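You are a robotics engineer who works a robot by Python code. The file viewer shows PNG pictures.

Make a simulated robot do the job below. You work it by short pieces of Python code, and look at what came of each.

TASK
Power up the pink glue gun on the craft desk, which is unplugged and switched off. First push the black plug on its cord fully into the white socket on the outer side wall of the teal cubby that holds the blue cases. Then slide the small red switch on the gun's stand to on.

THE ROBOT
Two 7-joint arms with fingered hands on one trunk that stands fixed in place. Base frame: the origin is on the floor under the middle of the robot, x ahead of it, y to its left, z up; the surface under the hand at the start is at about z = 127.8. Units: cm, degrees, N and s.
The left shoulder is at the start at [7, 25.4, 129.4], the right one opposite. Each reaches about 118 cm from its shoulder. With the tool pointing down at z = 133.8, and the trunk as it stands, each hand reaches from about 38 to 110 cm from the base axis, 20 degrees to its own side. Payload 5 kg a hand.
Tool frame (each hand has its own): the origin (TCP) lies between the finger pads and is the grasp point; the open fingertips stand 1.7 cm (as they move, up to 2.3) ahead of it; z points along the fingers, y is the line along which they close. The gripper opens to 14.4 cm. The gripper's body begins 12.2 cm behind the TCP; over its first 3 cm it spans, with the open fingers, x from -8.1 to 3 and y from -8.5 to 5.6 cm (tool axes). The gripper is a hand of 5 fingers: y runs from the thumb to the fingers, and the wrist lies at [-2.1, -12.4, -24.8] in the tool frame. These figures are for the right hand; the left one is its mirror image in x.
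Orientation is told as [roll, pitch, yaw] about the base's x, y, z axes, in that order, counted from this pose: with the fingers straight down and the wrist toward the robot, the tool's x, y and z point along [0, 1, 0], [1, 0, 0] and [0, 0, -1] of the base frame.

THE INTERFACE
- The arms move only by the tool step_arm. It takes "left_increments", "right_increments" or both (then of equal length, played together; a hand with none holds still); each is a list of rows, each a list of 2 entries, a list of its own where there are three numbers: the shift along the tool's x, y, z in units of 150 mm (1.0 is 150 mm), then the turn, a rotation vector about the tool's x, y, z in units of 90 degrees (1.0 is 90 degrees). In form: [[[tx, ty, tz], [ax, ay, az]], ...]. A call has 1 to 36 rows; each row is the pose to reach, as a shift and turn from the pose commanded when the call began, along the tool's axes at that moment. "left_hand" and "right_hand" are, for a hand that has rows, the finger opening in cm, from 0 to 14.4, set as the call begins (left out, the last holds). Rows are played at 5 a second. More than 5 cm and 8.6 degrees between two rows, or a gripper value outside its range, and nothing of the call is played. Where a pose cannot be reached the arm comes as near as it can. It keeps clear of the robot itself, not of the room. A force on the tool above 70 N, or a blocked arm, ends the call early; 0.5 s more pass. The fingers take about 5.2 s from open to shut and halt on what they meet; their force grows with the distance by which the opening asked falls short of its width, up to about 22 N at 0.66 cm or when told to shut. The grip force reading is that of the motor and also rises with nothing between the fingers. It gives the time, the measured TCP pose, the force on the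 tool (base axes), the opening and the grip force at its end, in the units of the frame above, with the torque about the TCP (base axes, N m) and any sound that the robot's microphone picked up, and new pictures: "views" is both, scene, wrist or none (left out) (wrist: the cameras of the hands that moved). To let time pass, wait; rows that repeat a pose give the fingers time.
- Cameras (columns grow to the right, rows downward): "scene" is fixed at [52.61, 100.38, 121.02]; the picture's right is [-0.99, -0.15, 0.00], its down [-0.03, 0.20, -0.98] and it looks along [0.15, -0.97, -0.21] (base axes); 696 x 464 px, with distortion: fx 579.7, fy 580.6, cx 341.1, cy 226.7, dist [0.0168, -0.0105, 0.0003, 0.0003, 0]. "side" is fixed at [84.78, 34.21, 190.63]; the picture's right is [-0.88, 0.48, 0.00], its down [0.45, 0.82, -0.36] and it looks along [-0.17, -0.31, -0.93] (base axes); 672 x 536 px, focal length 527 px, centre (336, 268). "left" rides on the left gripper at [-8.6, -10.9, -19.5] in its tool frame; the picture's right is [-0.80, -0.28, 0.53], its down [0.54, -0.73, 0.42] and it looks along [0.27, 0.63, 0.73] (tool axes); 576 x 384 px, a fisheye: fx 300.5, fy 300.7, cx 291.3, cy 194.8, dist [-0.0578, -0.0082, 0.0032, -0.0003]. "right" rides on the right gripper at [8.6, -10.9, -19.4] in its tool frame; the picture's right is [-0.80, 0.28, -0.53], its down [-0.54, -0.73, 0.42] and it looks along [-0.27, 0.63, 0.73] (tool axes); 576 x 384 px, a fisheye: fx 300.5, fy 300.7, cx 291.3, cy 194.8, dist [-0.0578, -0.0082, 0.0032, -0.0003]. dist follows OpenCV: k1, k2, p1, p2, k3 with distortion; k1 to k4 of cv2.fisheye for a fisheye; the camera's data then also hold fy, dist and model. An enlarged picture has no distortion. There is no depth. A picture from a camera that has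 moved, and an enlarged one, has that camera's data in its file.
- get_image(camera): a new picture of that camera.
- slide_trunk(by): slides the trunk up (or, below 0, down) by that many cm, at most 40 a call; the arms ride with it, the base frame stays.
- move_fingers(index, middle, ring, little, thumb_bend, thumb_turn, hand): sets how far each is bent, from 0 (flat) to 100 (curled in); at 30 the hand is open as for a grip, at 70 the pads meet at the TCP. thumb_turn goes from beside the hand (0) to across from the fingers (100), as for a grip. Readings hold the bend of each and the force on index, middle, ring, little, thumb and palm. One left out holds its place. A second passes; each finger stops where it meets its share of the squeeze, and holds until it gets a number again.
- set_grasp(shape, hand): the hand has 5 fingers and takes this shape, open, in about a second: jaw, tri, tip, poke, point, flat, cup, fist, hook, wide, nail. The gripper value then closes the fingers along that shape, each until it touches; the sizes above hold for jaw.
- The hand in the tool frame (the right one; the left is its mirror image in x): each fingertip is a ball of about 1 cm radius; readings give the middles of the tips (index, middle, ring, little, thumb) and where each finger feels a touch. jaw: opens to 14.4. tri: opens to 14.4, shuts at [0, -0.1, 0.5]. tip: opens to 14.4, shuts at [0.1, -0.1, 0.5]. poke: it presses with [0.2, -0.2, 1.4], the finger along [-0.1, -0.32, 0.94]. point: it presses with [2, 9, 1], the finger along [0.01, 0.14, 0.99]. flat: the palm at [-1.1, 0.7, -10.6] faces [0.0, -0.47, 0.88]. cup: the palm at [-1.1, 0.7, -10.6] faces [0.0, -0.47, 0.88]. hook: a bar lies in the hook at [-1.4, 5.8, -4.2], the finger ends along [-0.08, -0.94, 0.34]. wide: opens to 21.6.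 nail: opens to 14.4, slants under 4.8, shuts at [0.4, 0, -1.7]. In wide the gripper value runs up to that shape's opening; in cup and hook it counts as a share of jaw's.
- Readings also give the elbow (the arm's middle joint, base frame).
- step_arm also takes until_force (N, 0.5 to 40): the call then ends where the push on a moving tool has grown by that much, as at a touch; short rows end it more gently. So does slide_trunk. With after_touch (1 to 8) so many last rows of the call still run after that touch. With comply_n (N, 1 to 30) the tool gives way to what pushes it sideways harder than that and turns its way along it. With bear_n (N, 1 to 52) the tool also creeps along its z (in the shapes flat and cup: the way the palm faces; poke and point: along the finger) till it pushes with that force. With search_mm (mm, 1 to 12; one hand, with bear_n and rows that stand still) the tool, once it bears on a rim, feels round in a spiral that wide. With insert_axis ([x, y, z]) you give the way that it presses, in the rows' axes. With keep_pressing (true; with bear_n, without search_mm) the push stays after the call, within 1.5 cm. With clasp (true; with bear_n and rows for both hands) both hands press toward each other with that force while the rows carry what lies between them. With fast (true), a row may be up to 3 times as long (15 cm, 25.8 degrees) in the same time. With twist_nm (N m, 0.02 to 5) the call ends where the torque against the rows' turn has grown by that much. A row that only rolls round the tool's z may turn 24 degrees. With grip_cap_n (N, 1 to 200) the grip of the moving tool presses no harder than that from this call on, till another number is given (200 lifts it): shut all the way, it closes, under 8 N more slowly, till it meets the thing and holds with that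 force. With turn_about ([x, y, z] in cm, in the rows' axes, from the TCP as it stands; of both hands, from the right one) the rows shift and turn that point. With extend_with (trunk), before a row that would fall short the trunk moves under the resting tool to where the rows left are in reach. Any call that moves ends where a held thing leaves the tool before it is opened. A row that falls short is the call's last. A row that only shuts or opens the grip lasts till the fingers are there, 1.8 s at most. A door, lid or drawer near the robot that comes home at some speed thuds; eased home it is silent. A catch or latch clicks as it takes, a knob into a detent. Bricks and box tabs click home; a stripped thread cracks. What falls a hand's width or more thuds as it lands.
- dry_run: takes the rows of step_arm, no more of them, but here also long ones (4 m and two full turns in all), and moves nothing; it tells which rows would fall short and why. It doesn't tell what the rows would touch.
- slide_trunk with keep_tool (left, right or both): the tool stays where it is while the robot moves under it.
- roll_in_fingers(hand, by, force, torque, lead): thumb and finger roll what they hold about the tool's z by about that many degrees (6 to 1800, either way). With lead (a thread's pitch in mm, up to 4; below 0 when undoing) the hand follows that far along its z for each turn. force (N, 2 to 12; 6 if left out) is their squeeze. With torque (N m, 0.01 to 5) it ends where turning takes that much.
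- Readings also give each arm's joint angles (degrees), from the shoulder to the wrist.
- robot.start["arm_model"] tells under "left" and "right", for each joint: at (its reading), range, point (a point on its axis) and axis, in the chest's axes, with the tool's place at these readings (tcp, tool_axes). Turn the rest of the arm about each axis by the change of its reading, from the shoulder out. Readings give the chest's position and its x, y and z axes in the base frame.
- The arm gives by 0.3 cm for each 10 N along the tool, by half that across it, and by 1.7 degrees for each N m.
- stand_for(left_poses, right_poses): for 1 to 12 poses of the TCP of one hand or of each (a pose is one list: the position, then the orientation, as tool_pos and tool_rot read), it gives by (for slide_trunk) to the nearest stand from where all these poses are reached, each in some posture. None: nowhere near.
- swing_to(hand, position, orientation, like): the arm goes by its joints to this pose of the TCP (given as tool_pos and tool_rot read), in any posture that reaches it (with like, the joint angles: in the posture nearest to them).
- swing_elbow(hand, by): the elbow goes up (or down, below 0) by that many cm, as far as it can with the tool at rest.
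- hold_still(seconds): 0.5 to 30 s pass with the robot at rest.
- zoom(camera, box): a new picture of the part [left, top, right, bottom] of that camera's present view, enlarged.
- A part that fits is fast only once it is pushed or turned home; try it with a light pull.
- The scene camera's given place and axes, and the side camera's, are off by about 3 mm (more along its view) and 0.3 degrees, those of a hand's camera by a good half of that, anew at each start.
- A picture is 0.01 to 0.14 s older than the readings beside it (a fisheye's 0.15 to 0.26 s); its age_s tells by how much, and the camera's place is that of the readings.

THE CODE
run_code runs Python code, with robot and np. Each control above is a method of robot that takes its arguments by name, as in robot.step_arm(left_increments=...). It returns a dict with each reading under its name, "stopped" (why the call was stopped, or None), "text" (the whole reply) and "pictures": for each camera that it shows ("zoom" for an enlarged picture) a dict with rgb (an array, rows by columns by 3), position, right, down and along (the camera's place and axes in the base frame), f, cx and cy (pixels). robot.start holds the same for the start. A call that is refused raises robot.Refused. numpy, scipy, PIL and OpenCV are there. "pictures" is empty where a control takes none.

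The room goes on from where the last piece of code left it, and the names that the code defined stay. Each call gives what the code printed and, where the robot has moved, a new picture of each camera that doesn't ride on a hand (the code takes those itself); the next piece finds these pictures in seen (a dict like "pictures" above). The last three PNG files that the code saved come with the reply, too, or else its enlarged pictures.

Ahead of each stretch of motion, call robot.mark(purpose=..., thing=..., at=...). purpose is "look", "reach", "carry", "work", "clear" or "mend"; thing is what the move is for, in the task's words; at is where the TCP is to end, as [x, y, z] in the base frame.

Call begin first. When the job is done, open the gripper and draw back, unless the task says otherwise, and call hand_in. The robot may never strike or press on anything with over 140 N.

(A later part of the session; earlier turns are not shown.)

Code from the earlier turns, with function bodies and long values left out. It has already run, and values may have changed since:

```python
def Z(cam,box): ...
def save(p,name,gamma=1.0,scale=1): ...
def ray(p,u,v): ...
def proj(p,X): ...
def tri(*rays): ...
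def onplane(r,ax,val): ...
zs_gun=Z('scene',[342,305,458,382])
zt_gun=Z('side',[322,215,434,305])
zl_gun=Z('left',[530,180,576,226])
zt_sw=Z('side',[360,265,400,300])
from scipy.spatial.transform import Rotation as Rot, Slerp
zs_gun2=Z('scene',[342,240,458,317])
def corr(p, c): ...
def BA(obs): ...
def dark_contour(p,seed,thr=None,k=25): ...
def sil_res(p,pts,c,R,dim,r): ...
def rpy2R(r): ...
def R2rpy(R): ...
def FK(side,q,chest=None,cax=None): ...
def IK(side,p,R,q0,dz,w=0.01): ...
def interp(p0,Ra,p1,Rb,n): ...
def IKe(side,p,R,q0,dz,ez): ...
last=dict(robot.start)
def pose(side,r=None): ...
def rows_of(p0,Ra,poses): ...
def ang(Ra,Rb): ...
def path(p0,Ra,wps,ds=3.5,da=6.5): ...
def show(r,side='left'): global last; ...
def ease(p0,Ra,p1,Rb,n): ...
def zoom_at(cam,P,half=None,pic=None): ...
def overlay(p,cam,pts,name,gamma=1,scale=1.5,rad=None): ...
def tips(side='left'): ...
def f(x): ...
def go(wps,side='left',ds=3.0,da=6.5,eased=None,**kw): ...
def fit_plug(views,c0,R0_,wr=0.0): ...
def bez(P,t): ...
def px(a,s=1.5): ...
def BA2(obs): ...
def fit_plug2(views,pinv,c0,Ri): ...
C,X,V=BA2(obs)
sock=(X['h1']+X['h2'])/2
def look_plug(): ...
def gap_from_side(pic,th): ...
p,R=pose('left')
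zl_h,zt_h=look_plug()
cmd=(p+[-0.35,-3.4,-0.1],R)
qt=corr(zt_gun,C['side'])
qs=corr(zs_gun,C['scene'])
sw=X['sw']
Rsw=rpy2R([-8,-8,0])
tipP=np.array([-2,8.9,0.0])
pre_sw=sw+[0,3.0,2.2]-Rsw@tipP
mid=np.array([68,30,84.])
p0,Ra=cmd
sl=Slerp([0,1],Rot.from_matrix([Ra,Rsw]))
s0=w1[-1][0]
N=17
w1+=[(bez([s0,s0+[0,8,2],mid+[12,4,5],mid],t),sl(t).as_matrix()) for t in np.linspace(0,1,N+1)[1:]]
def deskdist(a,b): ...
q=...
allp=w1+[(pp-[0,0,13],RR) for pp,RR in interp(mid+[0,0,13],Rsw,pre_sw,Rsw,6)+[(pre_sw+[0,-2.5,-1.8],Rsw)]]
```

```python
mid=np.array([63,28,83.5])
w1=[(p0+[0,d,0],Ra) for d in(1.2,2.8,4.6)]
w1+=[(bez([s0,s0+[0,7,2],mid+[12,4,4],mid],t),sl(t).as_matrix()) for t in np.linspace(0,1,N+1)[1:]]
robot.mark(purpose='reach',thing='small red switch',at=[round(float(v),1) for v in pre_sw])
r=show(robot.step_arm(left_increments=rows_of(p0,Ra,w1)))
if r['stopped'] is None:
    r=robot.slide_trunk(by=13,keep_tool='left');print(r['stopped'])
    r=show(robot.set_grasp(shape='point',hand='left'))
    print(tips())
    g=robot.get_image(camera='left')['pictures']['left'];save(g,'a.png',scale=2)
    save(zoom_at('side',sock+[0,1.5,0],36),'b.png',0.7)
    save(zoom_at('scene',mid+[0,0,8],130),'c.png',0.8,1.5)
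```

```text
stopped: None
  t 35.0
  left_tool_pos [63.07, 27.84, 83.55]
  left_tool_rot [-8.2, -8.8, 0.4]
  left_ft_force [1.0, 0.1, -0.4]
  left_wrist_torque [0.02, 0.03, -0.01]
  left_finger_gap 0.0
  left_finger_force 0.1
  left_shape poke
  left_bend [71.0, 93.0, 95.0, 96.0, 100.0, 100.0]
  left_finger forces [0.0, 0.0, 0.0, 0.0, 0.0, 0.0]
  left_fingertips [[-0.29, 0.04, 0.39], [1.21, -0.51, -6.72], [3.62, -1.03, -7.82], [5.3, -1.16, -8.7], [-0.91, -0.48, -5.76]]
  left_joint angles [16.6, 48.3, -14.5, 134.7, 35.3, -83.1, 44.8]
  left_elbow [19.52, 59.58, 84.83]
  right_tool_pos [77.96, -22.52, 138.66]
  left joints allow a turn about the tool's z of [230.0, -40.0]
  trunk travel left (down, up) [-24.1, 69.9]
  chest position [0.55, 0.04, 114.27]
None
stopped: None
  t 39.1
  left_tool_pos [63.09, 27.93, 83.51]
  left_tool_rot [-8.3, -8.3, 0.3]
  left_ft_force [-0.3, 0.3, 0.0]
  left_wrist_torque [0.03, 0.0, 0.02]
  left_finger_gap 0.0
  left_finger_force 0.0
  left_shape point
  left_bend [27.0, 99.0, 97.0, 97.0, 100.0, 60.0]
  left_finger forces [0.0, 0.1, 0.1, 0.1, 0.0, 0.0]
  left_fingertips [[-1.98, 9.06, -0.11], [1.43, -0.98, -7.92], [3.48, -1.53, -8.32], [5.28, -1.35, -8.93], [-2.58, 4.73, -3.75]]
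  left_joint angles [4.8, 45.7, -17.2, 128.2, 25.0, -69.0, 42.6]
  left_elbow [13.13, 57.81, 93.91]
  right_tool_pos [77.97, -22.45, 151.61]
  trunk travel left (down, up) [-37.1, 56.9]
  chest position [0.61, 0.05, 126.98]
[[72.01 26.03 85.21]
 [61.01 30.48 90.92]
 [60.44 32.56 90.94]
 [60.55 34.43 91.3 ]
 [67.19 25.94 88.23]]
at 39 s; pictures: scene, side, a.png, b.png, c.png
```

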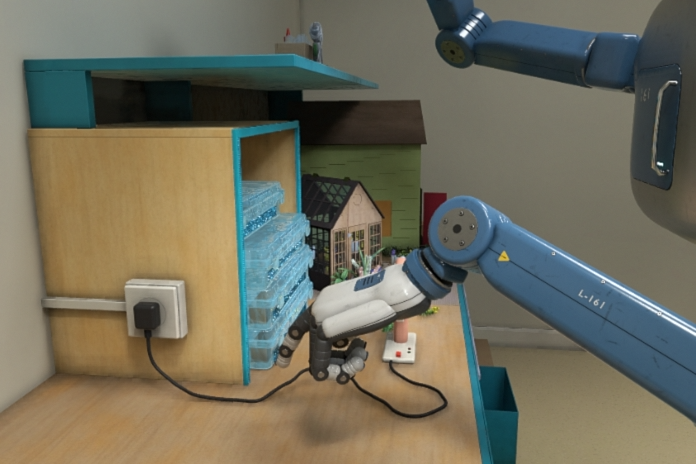

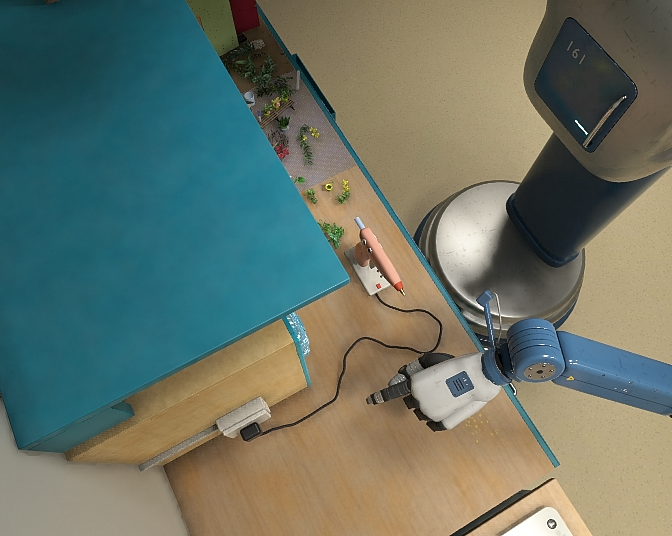

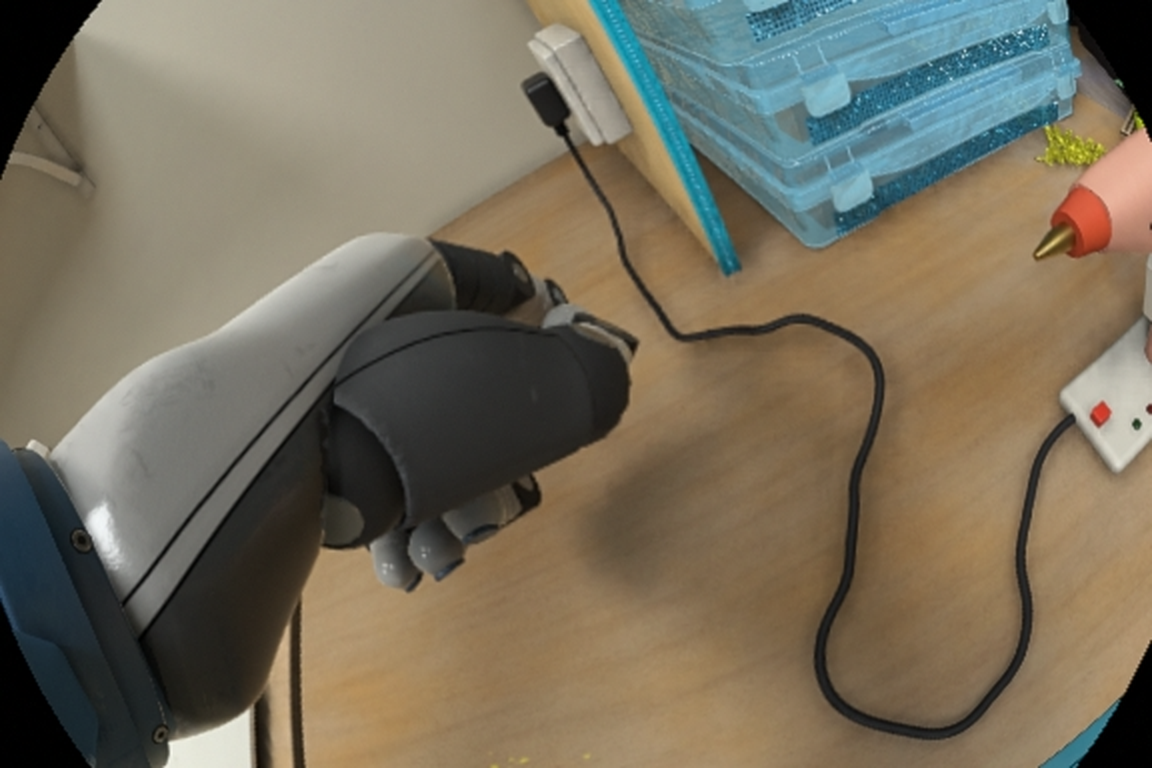

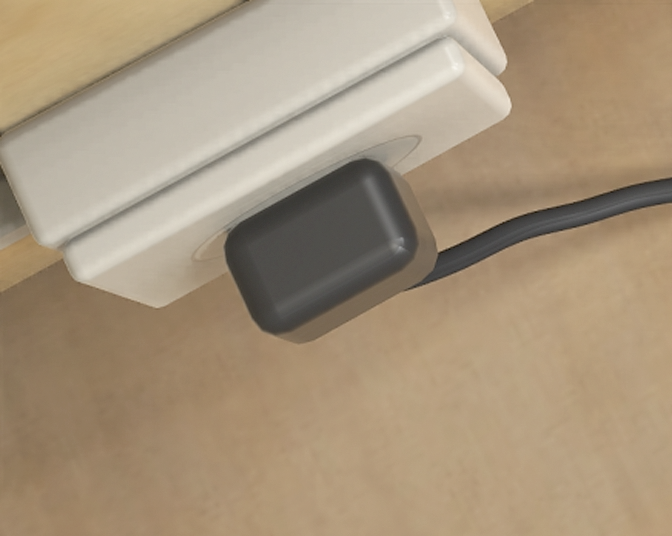

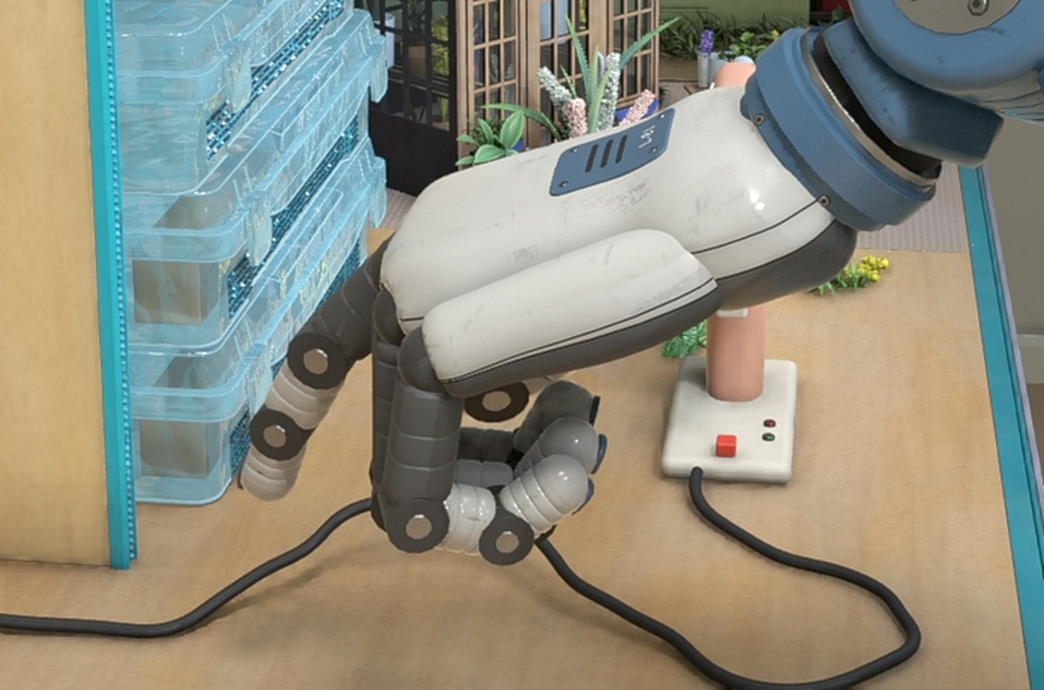

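```python
zl_sw=Z('left',[524,160,576,245]);save(zl_sw,'a.png',1,1.5)
zs_t=zoom_at('scene',tips()[0]+[-4,0,2]);overlay(zs_t,'scene',tips(),'b.png',0.8,rad=1)
zt_t=zoom_at('side',tips()[0]+[-4,0,2]);overlay(zt_t,'side',tips(),'c.png',0.8,rad=1)
```

```text
at 39 s; pictures: a.png, b.png, c.png
```

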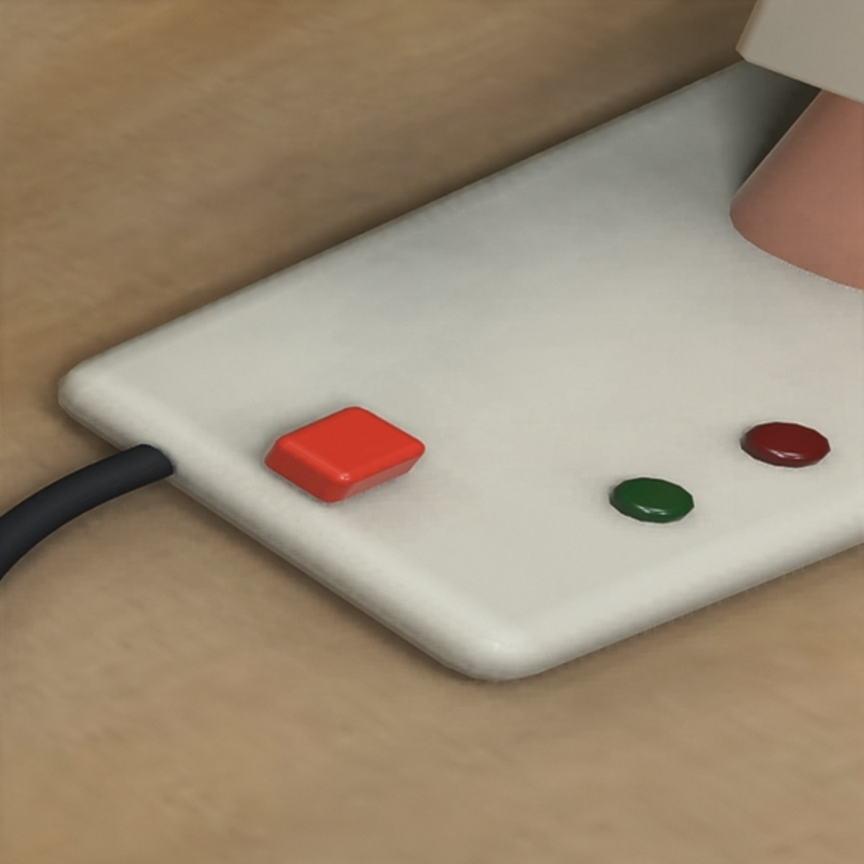

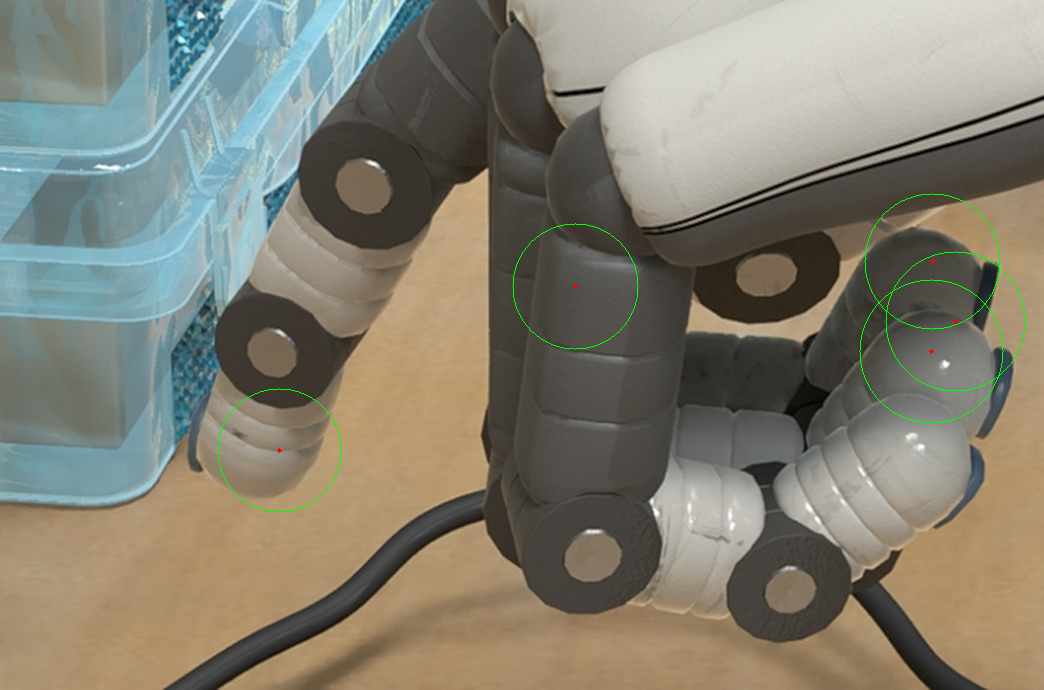

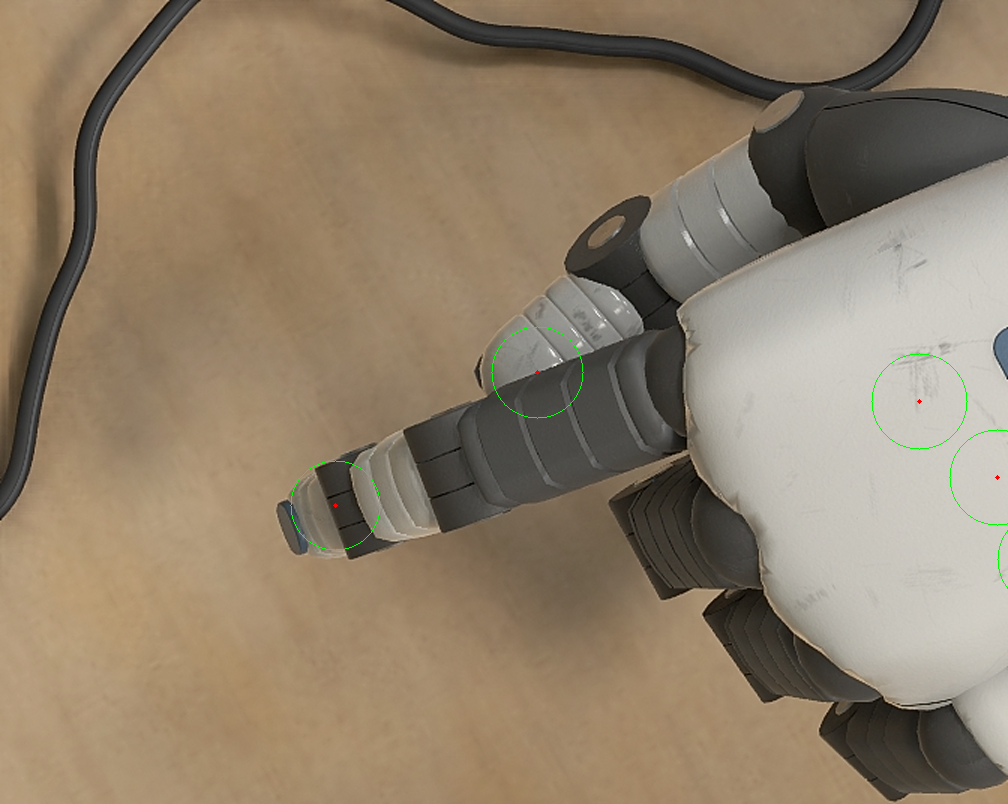

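```python
tb,e=tri(ray(corr(zs_t,C['scene']),*px([260,437])),ray(corr(zt_t,C['side']),*px([330,512])));print(tb,e,tips()[0])
p0,Ra=pose('left');tipP=Ra.T@(tb-p0);print(tipP)
print('little low',onplane(ray(corr(zs_t,C['scene']),*px([790,640])),1,34.8))
print('switch from hand camera',onplane(ray(corr(zl_sw,C['left']),*px([350,443])),2,sw[2]))
Rsw=rpy2R([-8,-7,0])
pre_sw=sw+[0,3.0,0.9]-Rsw@tipP
sl=Slerp([0,1],Rot.from_matrix([Ra,Rsw]));t=np.linspace(0,1,17)[1:];t=np.clip(0.4*t+0.6*(3*t**2-2*t**3),0,1)
w=[(bez([p0,[51,25,82],pre_sw+[0,9,0.8],pre_sw],a),sl(a).as_matrix()) for a in t]
print(np.array([pp+RR@tipP for pp,RR in w]))
robot.mark(purpose='reach',thing='small red switch',at=[round(float(v),1) for v in pre_sw])
r=show(robot.step_arm(left_increments=rows_of(p0,Ra,w)))
def look_sw():
    a=zoom_at('scene',sw+[-1,0,2]);b=zoom_at('side',sw+[0,1,0],30);c=zoom_at('left',sw+[0,-1,0],70)
    save(a,'a.png',0.9,1.5);save(b,'b.png',0.9,1.5);save(c,'c.png',0.9,1.5);return a,b,c
za,zb,zc=look_sw();print(tips()[0])
```

```text
[72.25 26.14 85.46] [0.03, 0.03] [72.01 26.03 85.21]
[-1.9   9.33 -0.34]
little low [62.49 34.8  87.04]
switch from hand camera [57.12  4.49 78.03]
[[71.12 25.85 85.3 ]
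 [69.65 25.41 85.06]
 [67.97 24.8  84.72]
 [66.21 24.01 84.3 ]
 [64.47 23.04 83.79]
 [62.85 21.88 83.21]
 [61.41 20.55 82.58]
 [60.2  19.07 81.93]
 [59.22 17.46 81.29]
 [58.48 15.78 80.7 ]
 [57.95 14.08 80.19]
 [57.6  12.41 79.76]
 [57.38 10.85 79.42]
 [57.27  9.45 79.18]
 [57.23  8.29 79.02]
 [57.22  7.44 78.93]]
stopped: None
  t 43.4
  left_tool_pos [48.11, 9.21, 77.17]
  left_tool_rot [-8.0, -7.0, 0.0]
  left_ft_force [-0.1, 0.5, -0.6]
  left_wrist_torque [0.0, -0.01, 0.02]
  left_finger_gap 0.0
  left_finger_force 0.1
  left_shape point
  left_bend [28.0, 100.0, 100.0, 100.0, 99.0, 87.0]
  left_finger forces [0.1, 0.0, 0.1, 0.0, 0.0, 0.0]
  left_fingertips [[-2.03, 8.93, -0.01], [1.39, -1.0, -8.17], [3.51, -1.29, -8.88], [5.25, -1.43, -9.51], [-2.45, 4.37, -3.74]]
  left_joint angles [-6.3, 27.0, -36.0, 138.2, -8.3, -79.3, 47.8]
  left_elbow [5.01, 44.61, 84.62]
  right_tool_pos [77.91, -22.8, 151.53]
  left joints allow a turn about the tool's z of [310.0, -70.0]
  trunk travel left (down, up) [-37.1, 56.9]
  chest position [0.54, -0.08, 127.3]
[56.94  7.2  78.55]
at 43 s; pictures: scene, side, a.png, b.png, c.png
```

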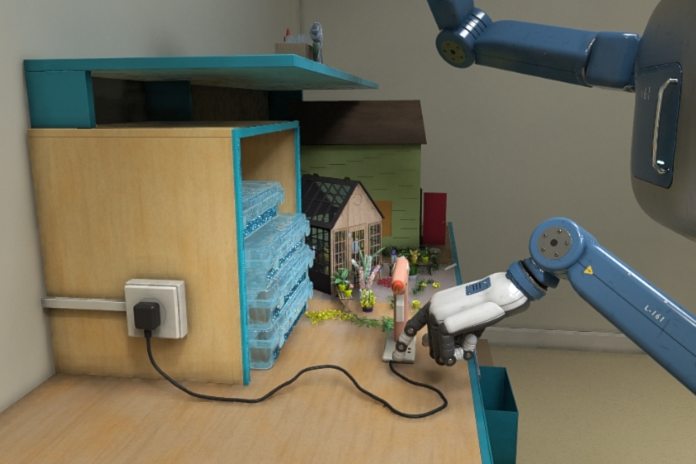

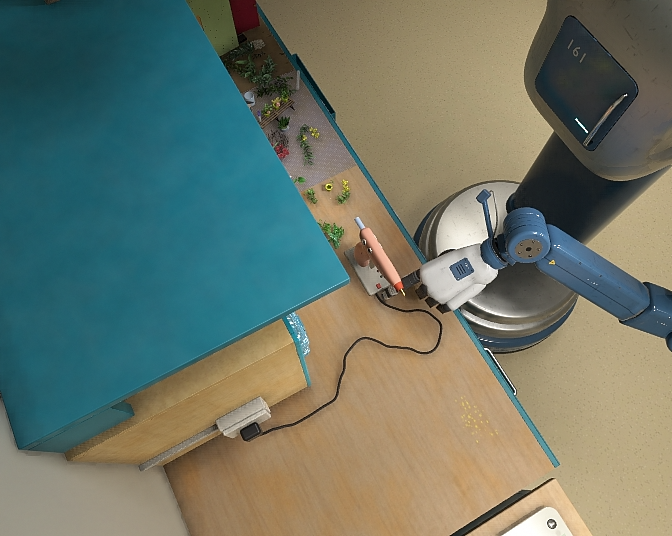

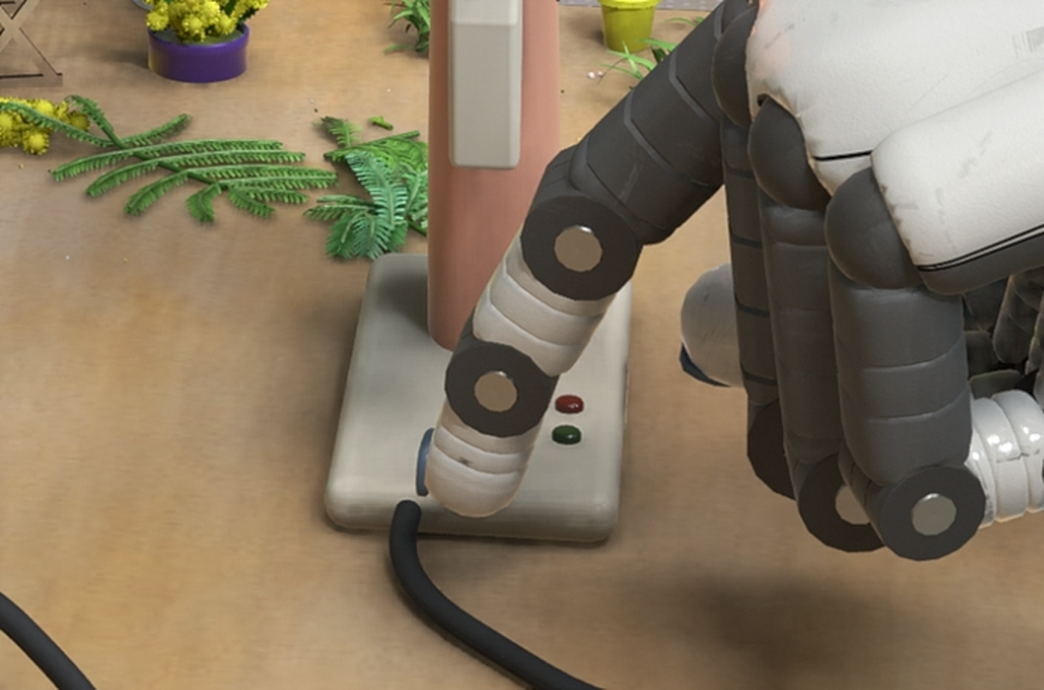

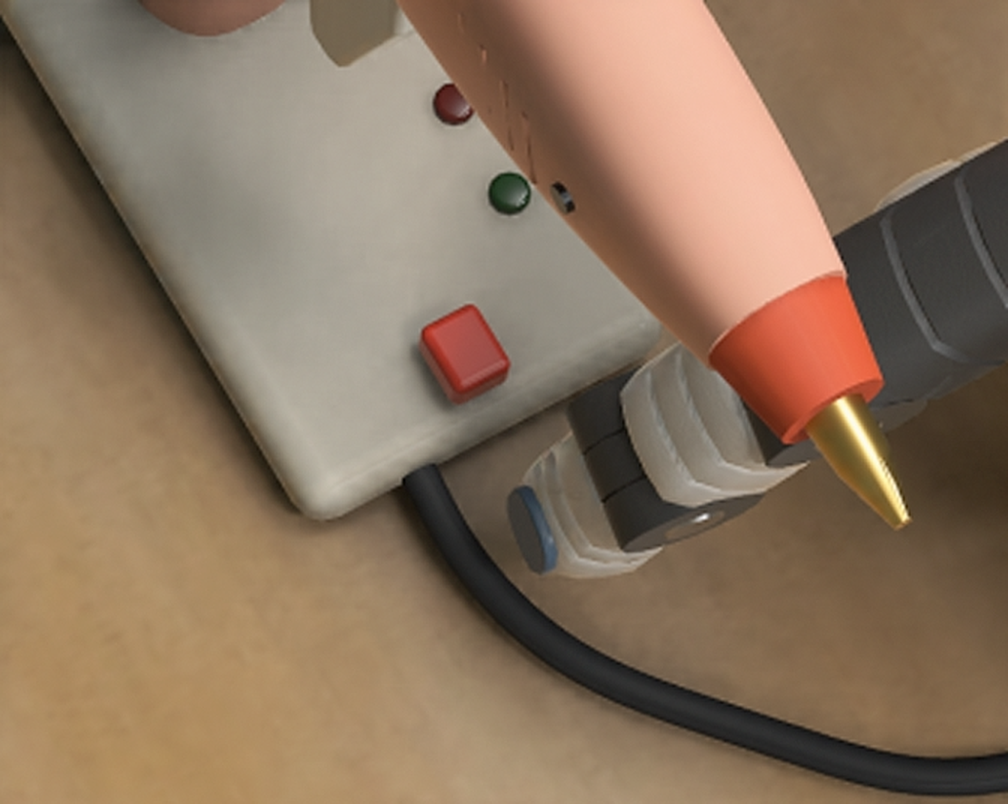

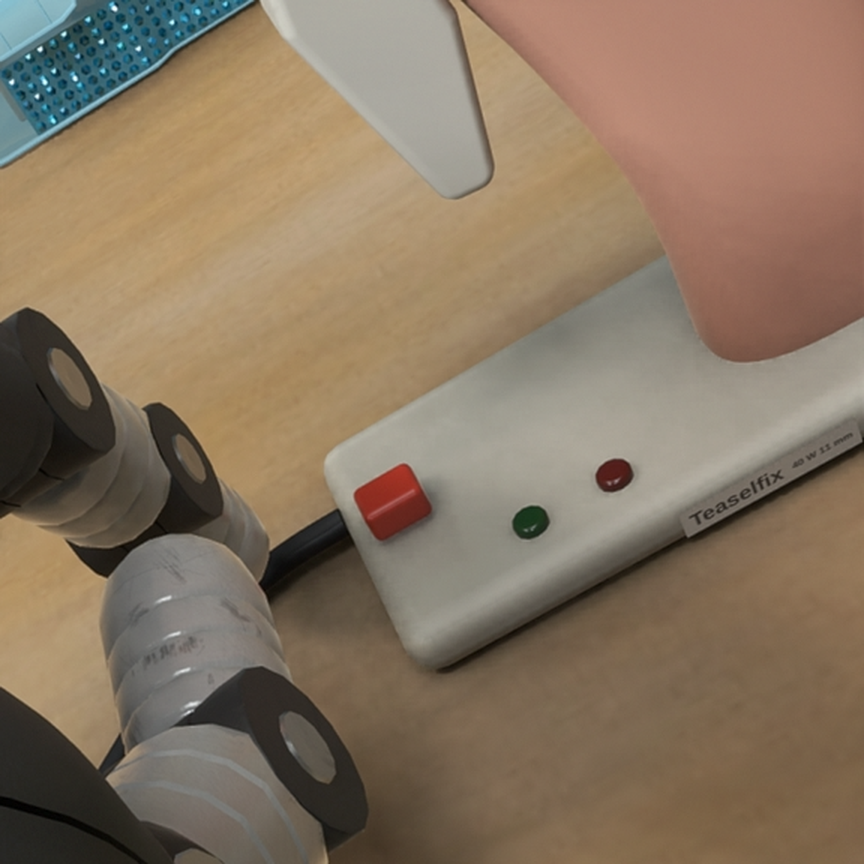

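```python
tb,e=tri(ray(corr(za,C['scene']),*px([474,468])),ray(corr(zb,C['side']),*px([596,503])));print(tb,e)
q=corr(za,C['scene']);print('radius',49/1.5/q['f']*((tb-q['position'])@q['along']))
print('in hand cam',proj(corr(zc,C['left']),tb)*1.5,proj(corr(zc,C['left']),sw)*1.5,1.5*zc['f']/((tb-zc['position'])@zc['along']))
print('sw 3 cams',tri(ray(qs,338,284),ray(corr(zb,C['side']),*px([466,347])),ray(corr(zc,C['left']),*px([389,491]))))
print('sw base corner',tri(ray(qs,352,310),ray(corr(zc,C['left']),*px([381,539]))))
```

```text
[57.02  7.4  78.75] [0.02, 0.02]
radius 0.9428108206901707
in hand cam [[194.23 547.43]] [[363.61 479.76]] 60.76108939547071
sw 3 cams (array([57.16,  4.25, 77.77]), [0.17, 0.14, 0.15])
sw base corner (array([56.74,  4.65, 77.24]), [0.09, 0.09])
at 43 s; pictures: none, as the robot has not moved
```

```python
p,R=pose('left')
robot.mark(purpose='work',thing='small red switch',at=[round(float(v),1) for v in p+[0.2,-2.7,-0.28]])
r=go([(p+[0.2,-0.9,-0.28],R,0.35),(p+[0.2,-2.7,-0.28],R,0.2)],until_force=6)
za,zb,zc=look_sw();print(tips()[0])
```

```text
stopped: None
  t 46.2
  left_tool_pos [48.19, 6.62, 76.86]
  left_tool_rot [-7.9, -7.0, 0.1]
  left_ft_force [-0.6, 1.8, 1.1]
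  left_wrist_torque [-0.02, -0.04, 0.13]
  left_finger_gap 0.0
  left_finger_force 0.0
  left_shape point
  left_bend [28.0, 100.0, 100.0, 100.0, 99.0, 87.0]
  left_finger forces [1.5, 0.0, 0.0, 0.1, 0.0, 0.0]
  left_fingertips [[-1.86, 8.91, 0.02], [1.39, -1.0, -8.17], [3.51, -1.29, -8.88], [5.25, -1.43, -9.51], [-2.45, 4.37, -3.74]]
  left_touch [[-2.78, 8.78, 0.42], None, None, None, None]
  left_joint angles [-5.0, 24.2, -38.9, 136.7, -11.2, -80.4, 48.2]
  left_elbow [5.47, 42.6, 83.84]
  right_tool_pos [77.91, -22.81, 151.54]
  left joints allow a turn about the tool's z of [320.0, -60.0]
  trunk travel left (down, up) [-37.1, 56.9]
  chest position [0.54, -0.08, 127.29]
  heard click
[57.01  4.79 78.18]
at 46 s; pictures: scene, side, a.png, b.png, c.png
```

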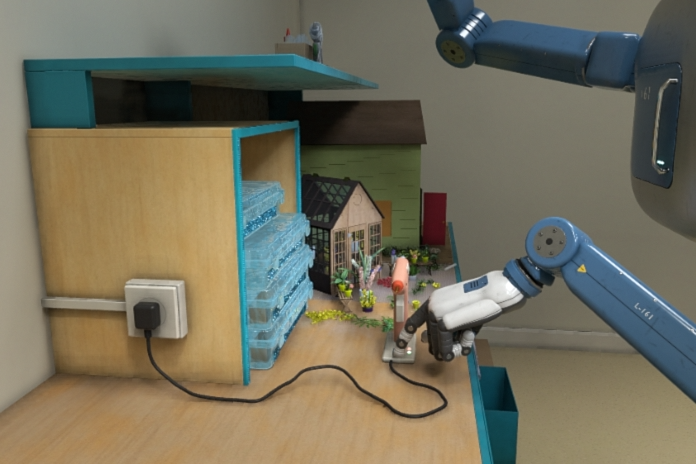

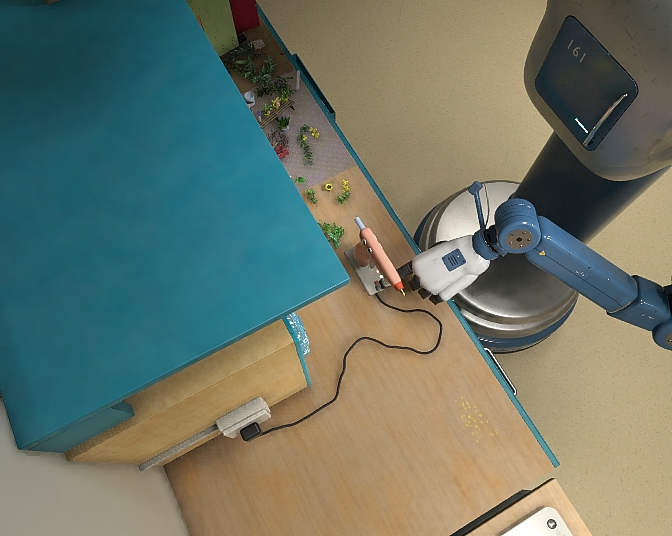

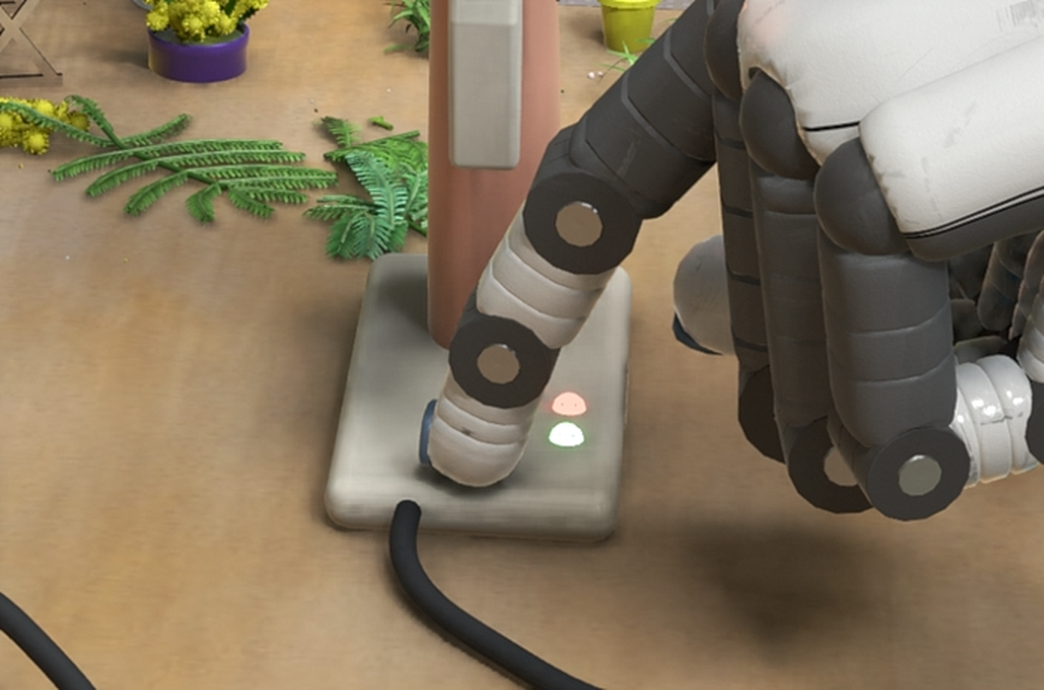

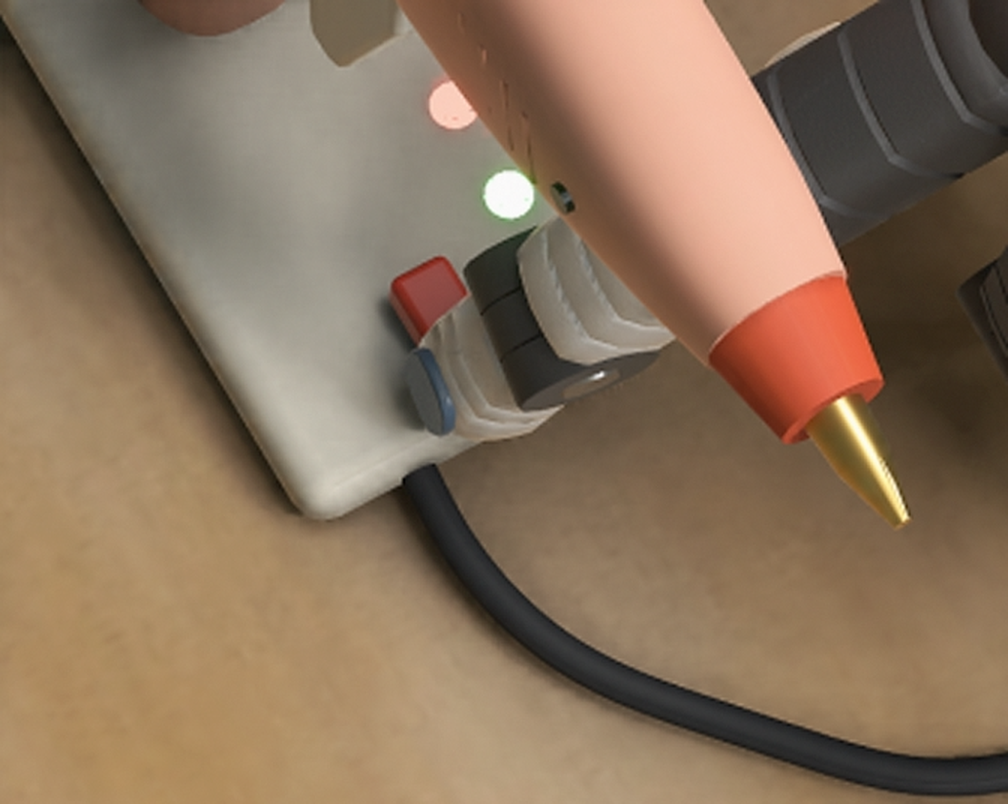

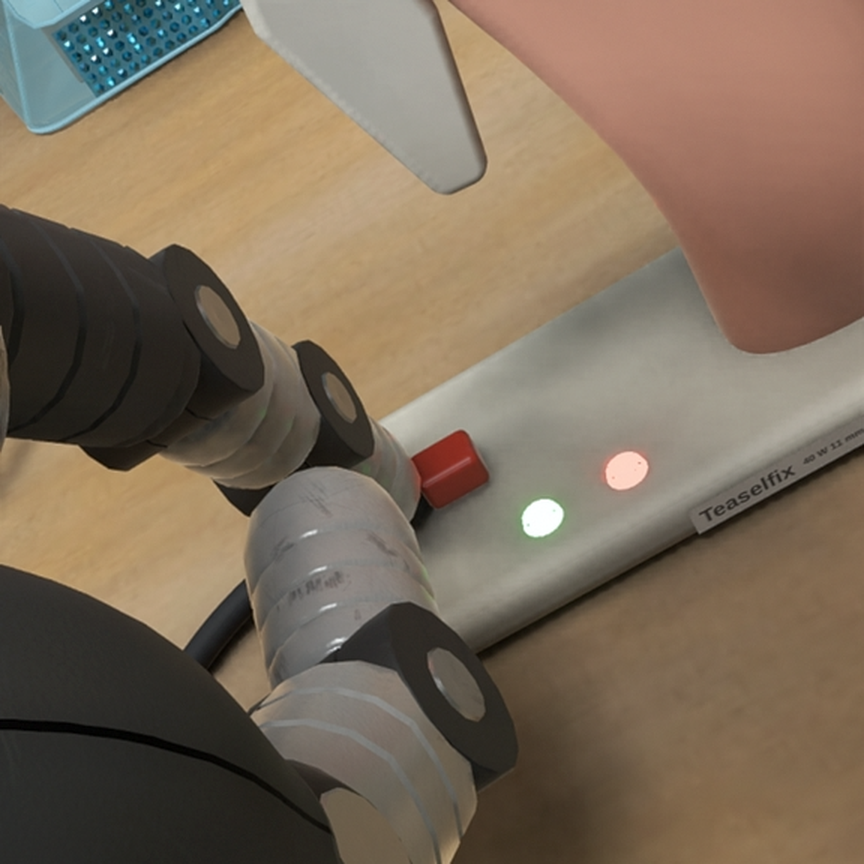

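```python
p0,Ra=pose('left');endp=np.array([54,31,93.])
t=np.linspace(0,1,15)[1:];t=np.clip(0.4*t+0.6*(3*t**2-2*t**3),0,1)
w=[(bez([p0,p0+[-1.5,10,2],p0+[0,21,5],endp],a),Ra) for a in t]
print(np.array([pp+RR@tipP for pp,RR in w]))
rows=rows_of(p0,Ra,w);d=robot.dry_run(left_increments=rows)['text'];print(d)
if d.startswith('every row'):
    robot.mark(purpose='clear',thing='glue gun',at=[54,31,93])
    r=show(robot.step_arm(left_increments=rows))
    if r['stopped'] is None:
        r=robot.set_grasp(shape='jaw',hand='left');last=r;print(r['left_finger_gap'],r.get('heard'))
    save(Z('side',[360,265,400,300]),'a.png');zf=zoom_at('side',sock+[0,1.5,0],36);save(zf,'b.png',0.7,1.5);save(Z('scene',[342,305,458,382]),'c.png')
```

```text
[[57.23  5.92 78.82]
 [57.05  7.53 79.16]
 [56.9   9.53 79.63]
 [56.84 11.85 80.24]
 [56.9  14.36 81.03]
 [57.13 16.94 82.01]
 [57.55 19.47 83.23]
 [58.15 21.83 84.68]
 [58.92 23.92 86.34]
 [59.81 25.68 88.17]
 [60.78 27.06 90.07]
 [61.72 28.08 91.9 ]
 [62.56 28.77 93.51]
 [63.19 29.18 94.73]]
every row is in reach
left fingertips at the last pose, as now bent (base frame): [[62.9, 29.0, 94.3], [52.2, 33.4, 100.7], [51.8, 35.6, 101.1], [51.7, 37.5, 101.4], [58.0, 29.0, 97.6]]
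stopped: None
  t 49.9
  left_tool_pos [54.1, 31.07, 92.97]
  left_tool_rot [-8.0, -7.0, 0.0]
  left_ft_force [0.1, -0.1, 0.6]
  left_wrist_torque [-0.01, 0.0, 0.01]
  left_finger_gap 0.0
  left_finger_force 0.2
  left_shape point
  left_bend [28.0, 100.0, 100.0, 100.0, 99.0, 87.0]
  left_finger forces [0.1, 0.1, 0.0, 0.0, 0.0, 0.0]
  left_fingertips [[-1.99, 8.8, -0.07], [1.39, -1.0, -8.17], [3.51, -1.29, -8.88], [5.25, -1.43, -9.51], [-2.45, 4.37, -3.74]]
  left_joint angles [-4.1, 57.6, -3.3, 143.3, 36.2, -75.0, 48.7]
  left_elbow [8.47, 64.79, 101.82]
  right_tool_pos [78.0, -22.56, 151.55]
  left joints allow a turn about the tool's z of [240.0, -10.0]
  trunk travel left (down, up) [-37.1, 56.9]
  chest position [0.43, 0.11, 127.16]
13.52 None
at 51 s; pictures: scene, side, a.png, b.png, c.png
```

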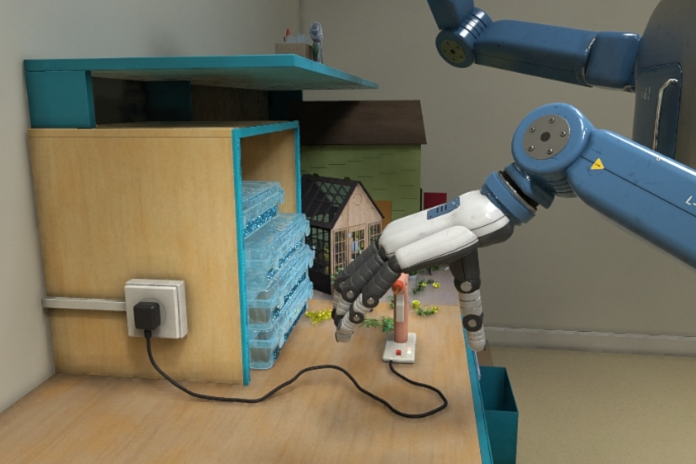

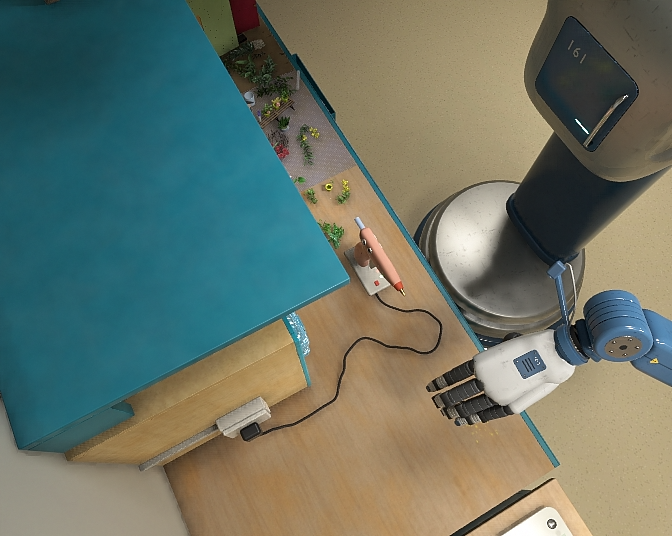

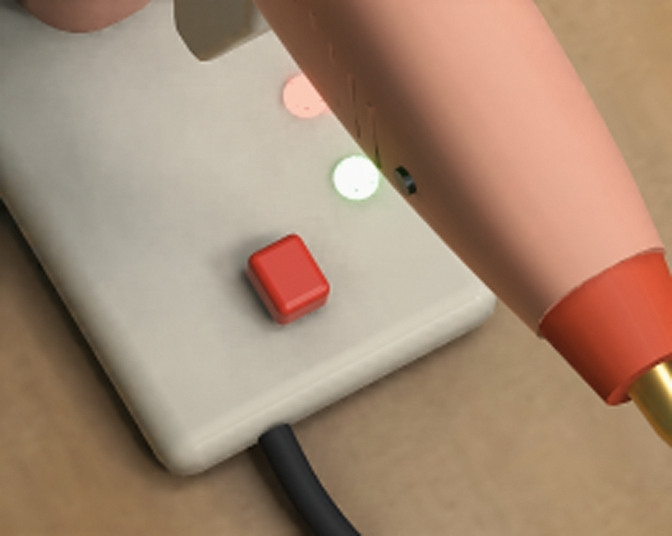

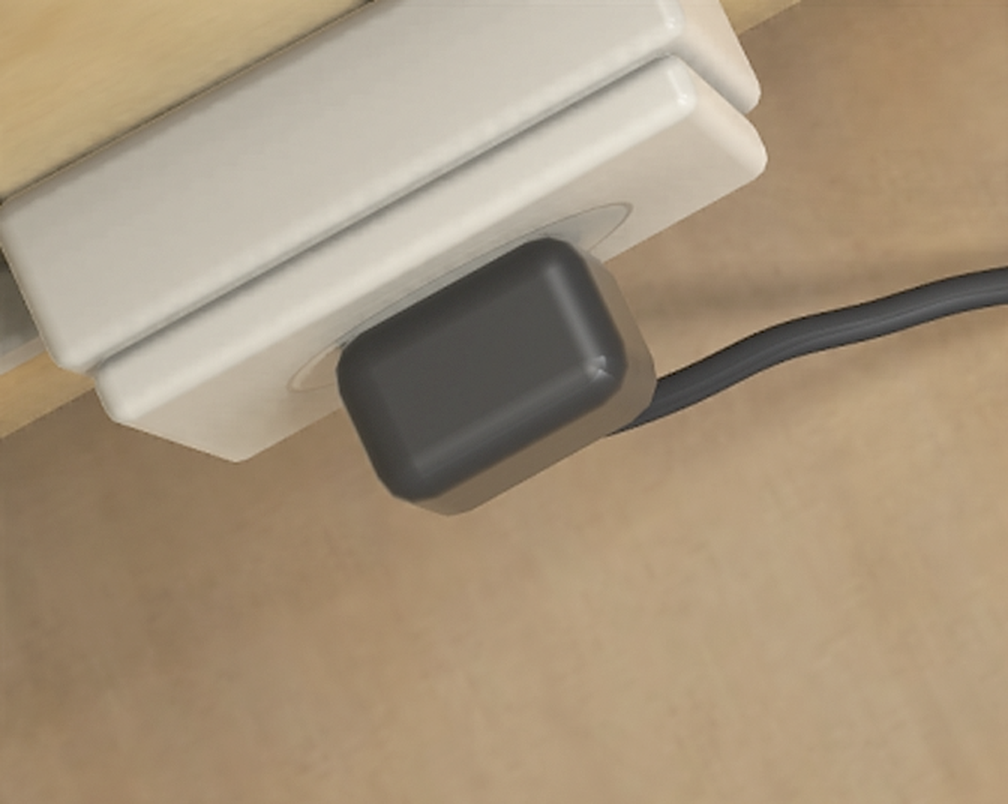

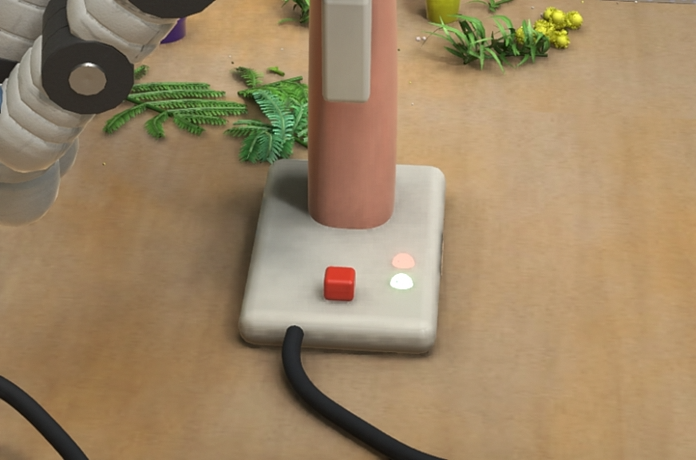

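Request:
hand_in()

```text
Handed in.
```

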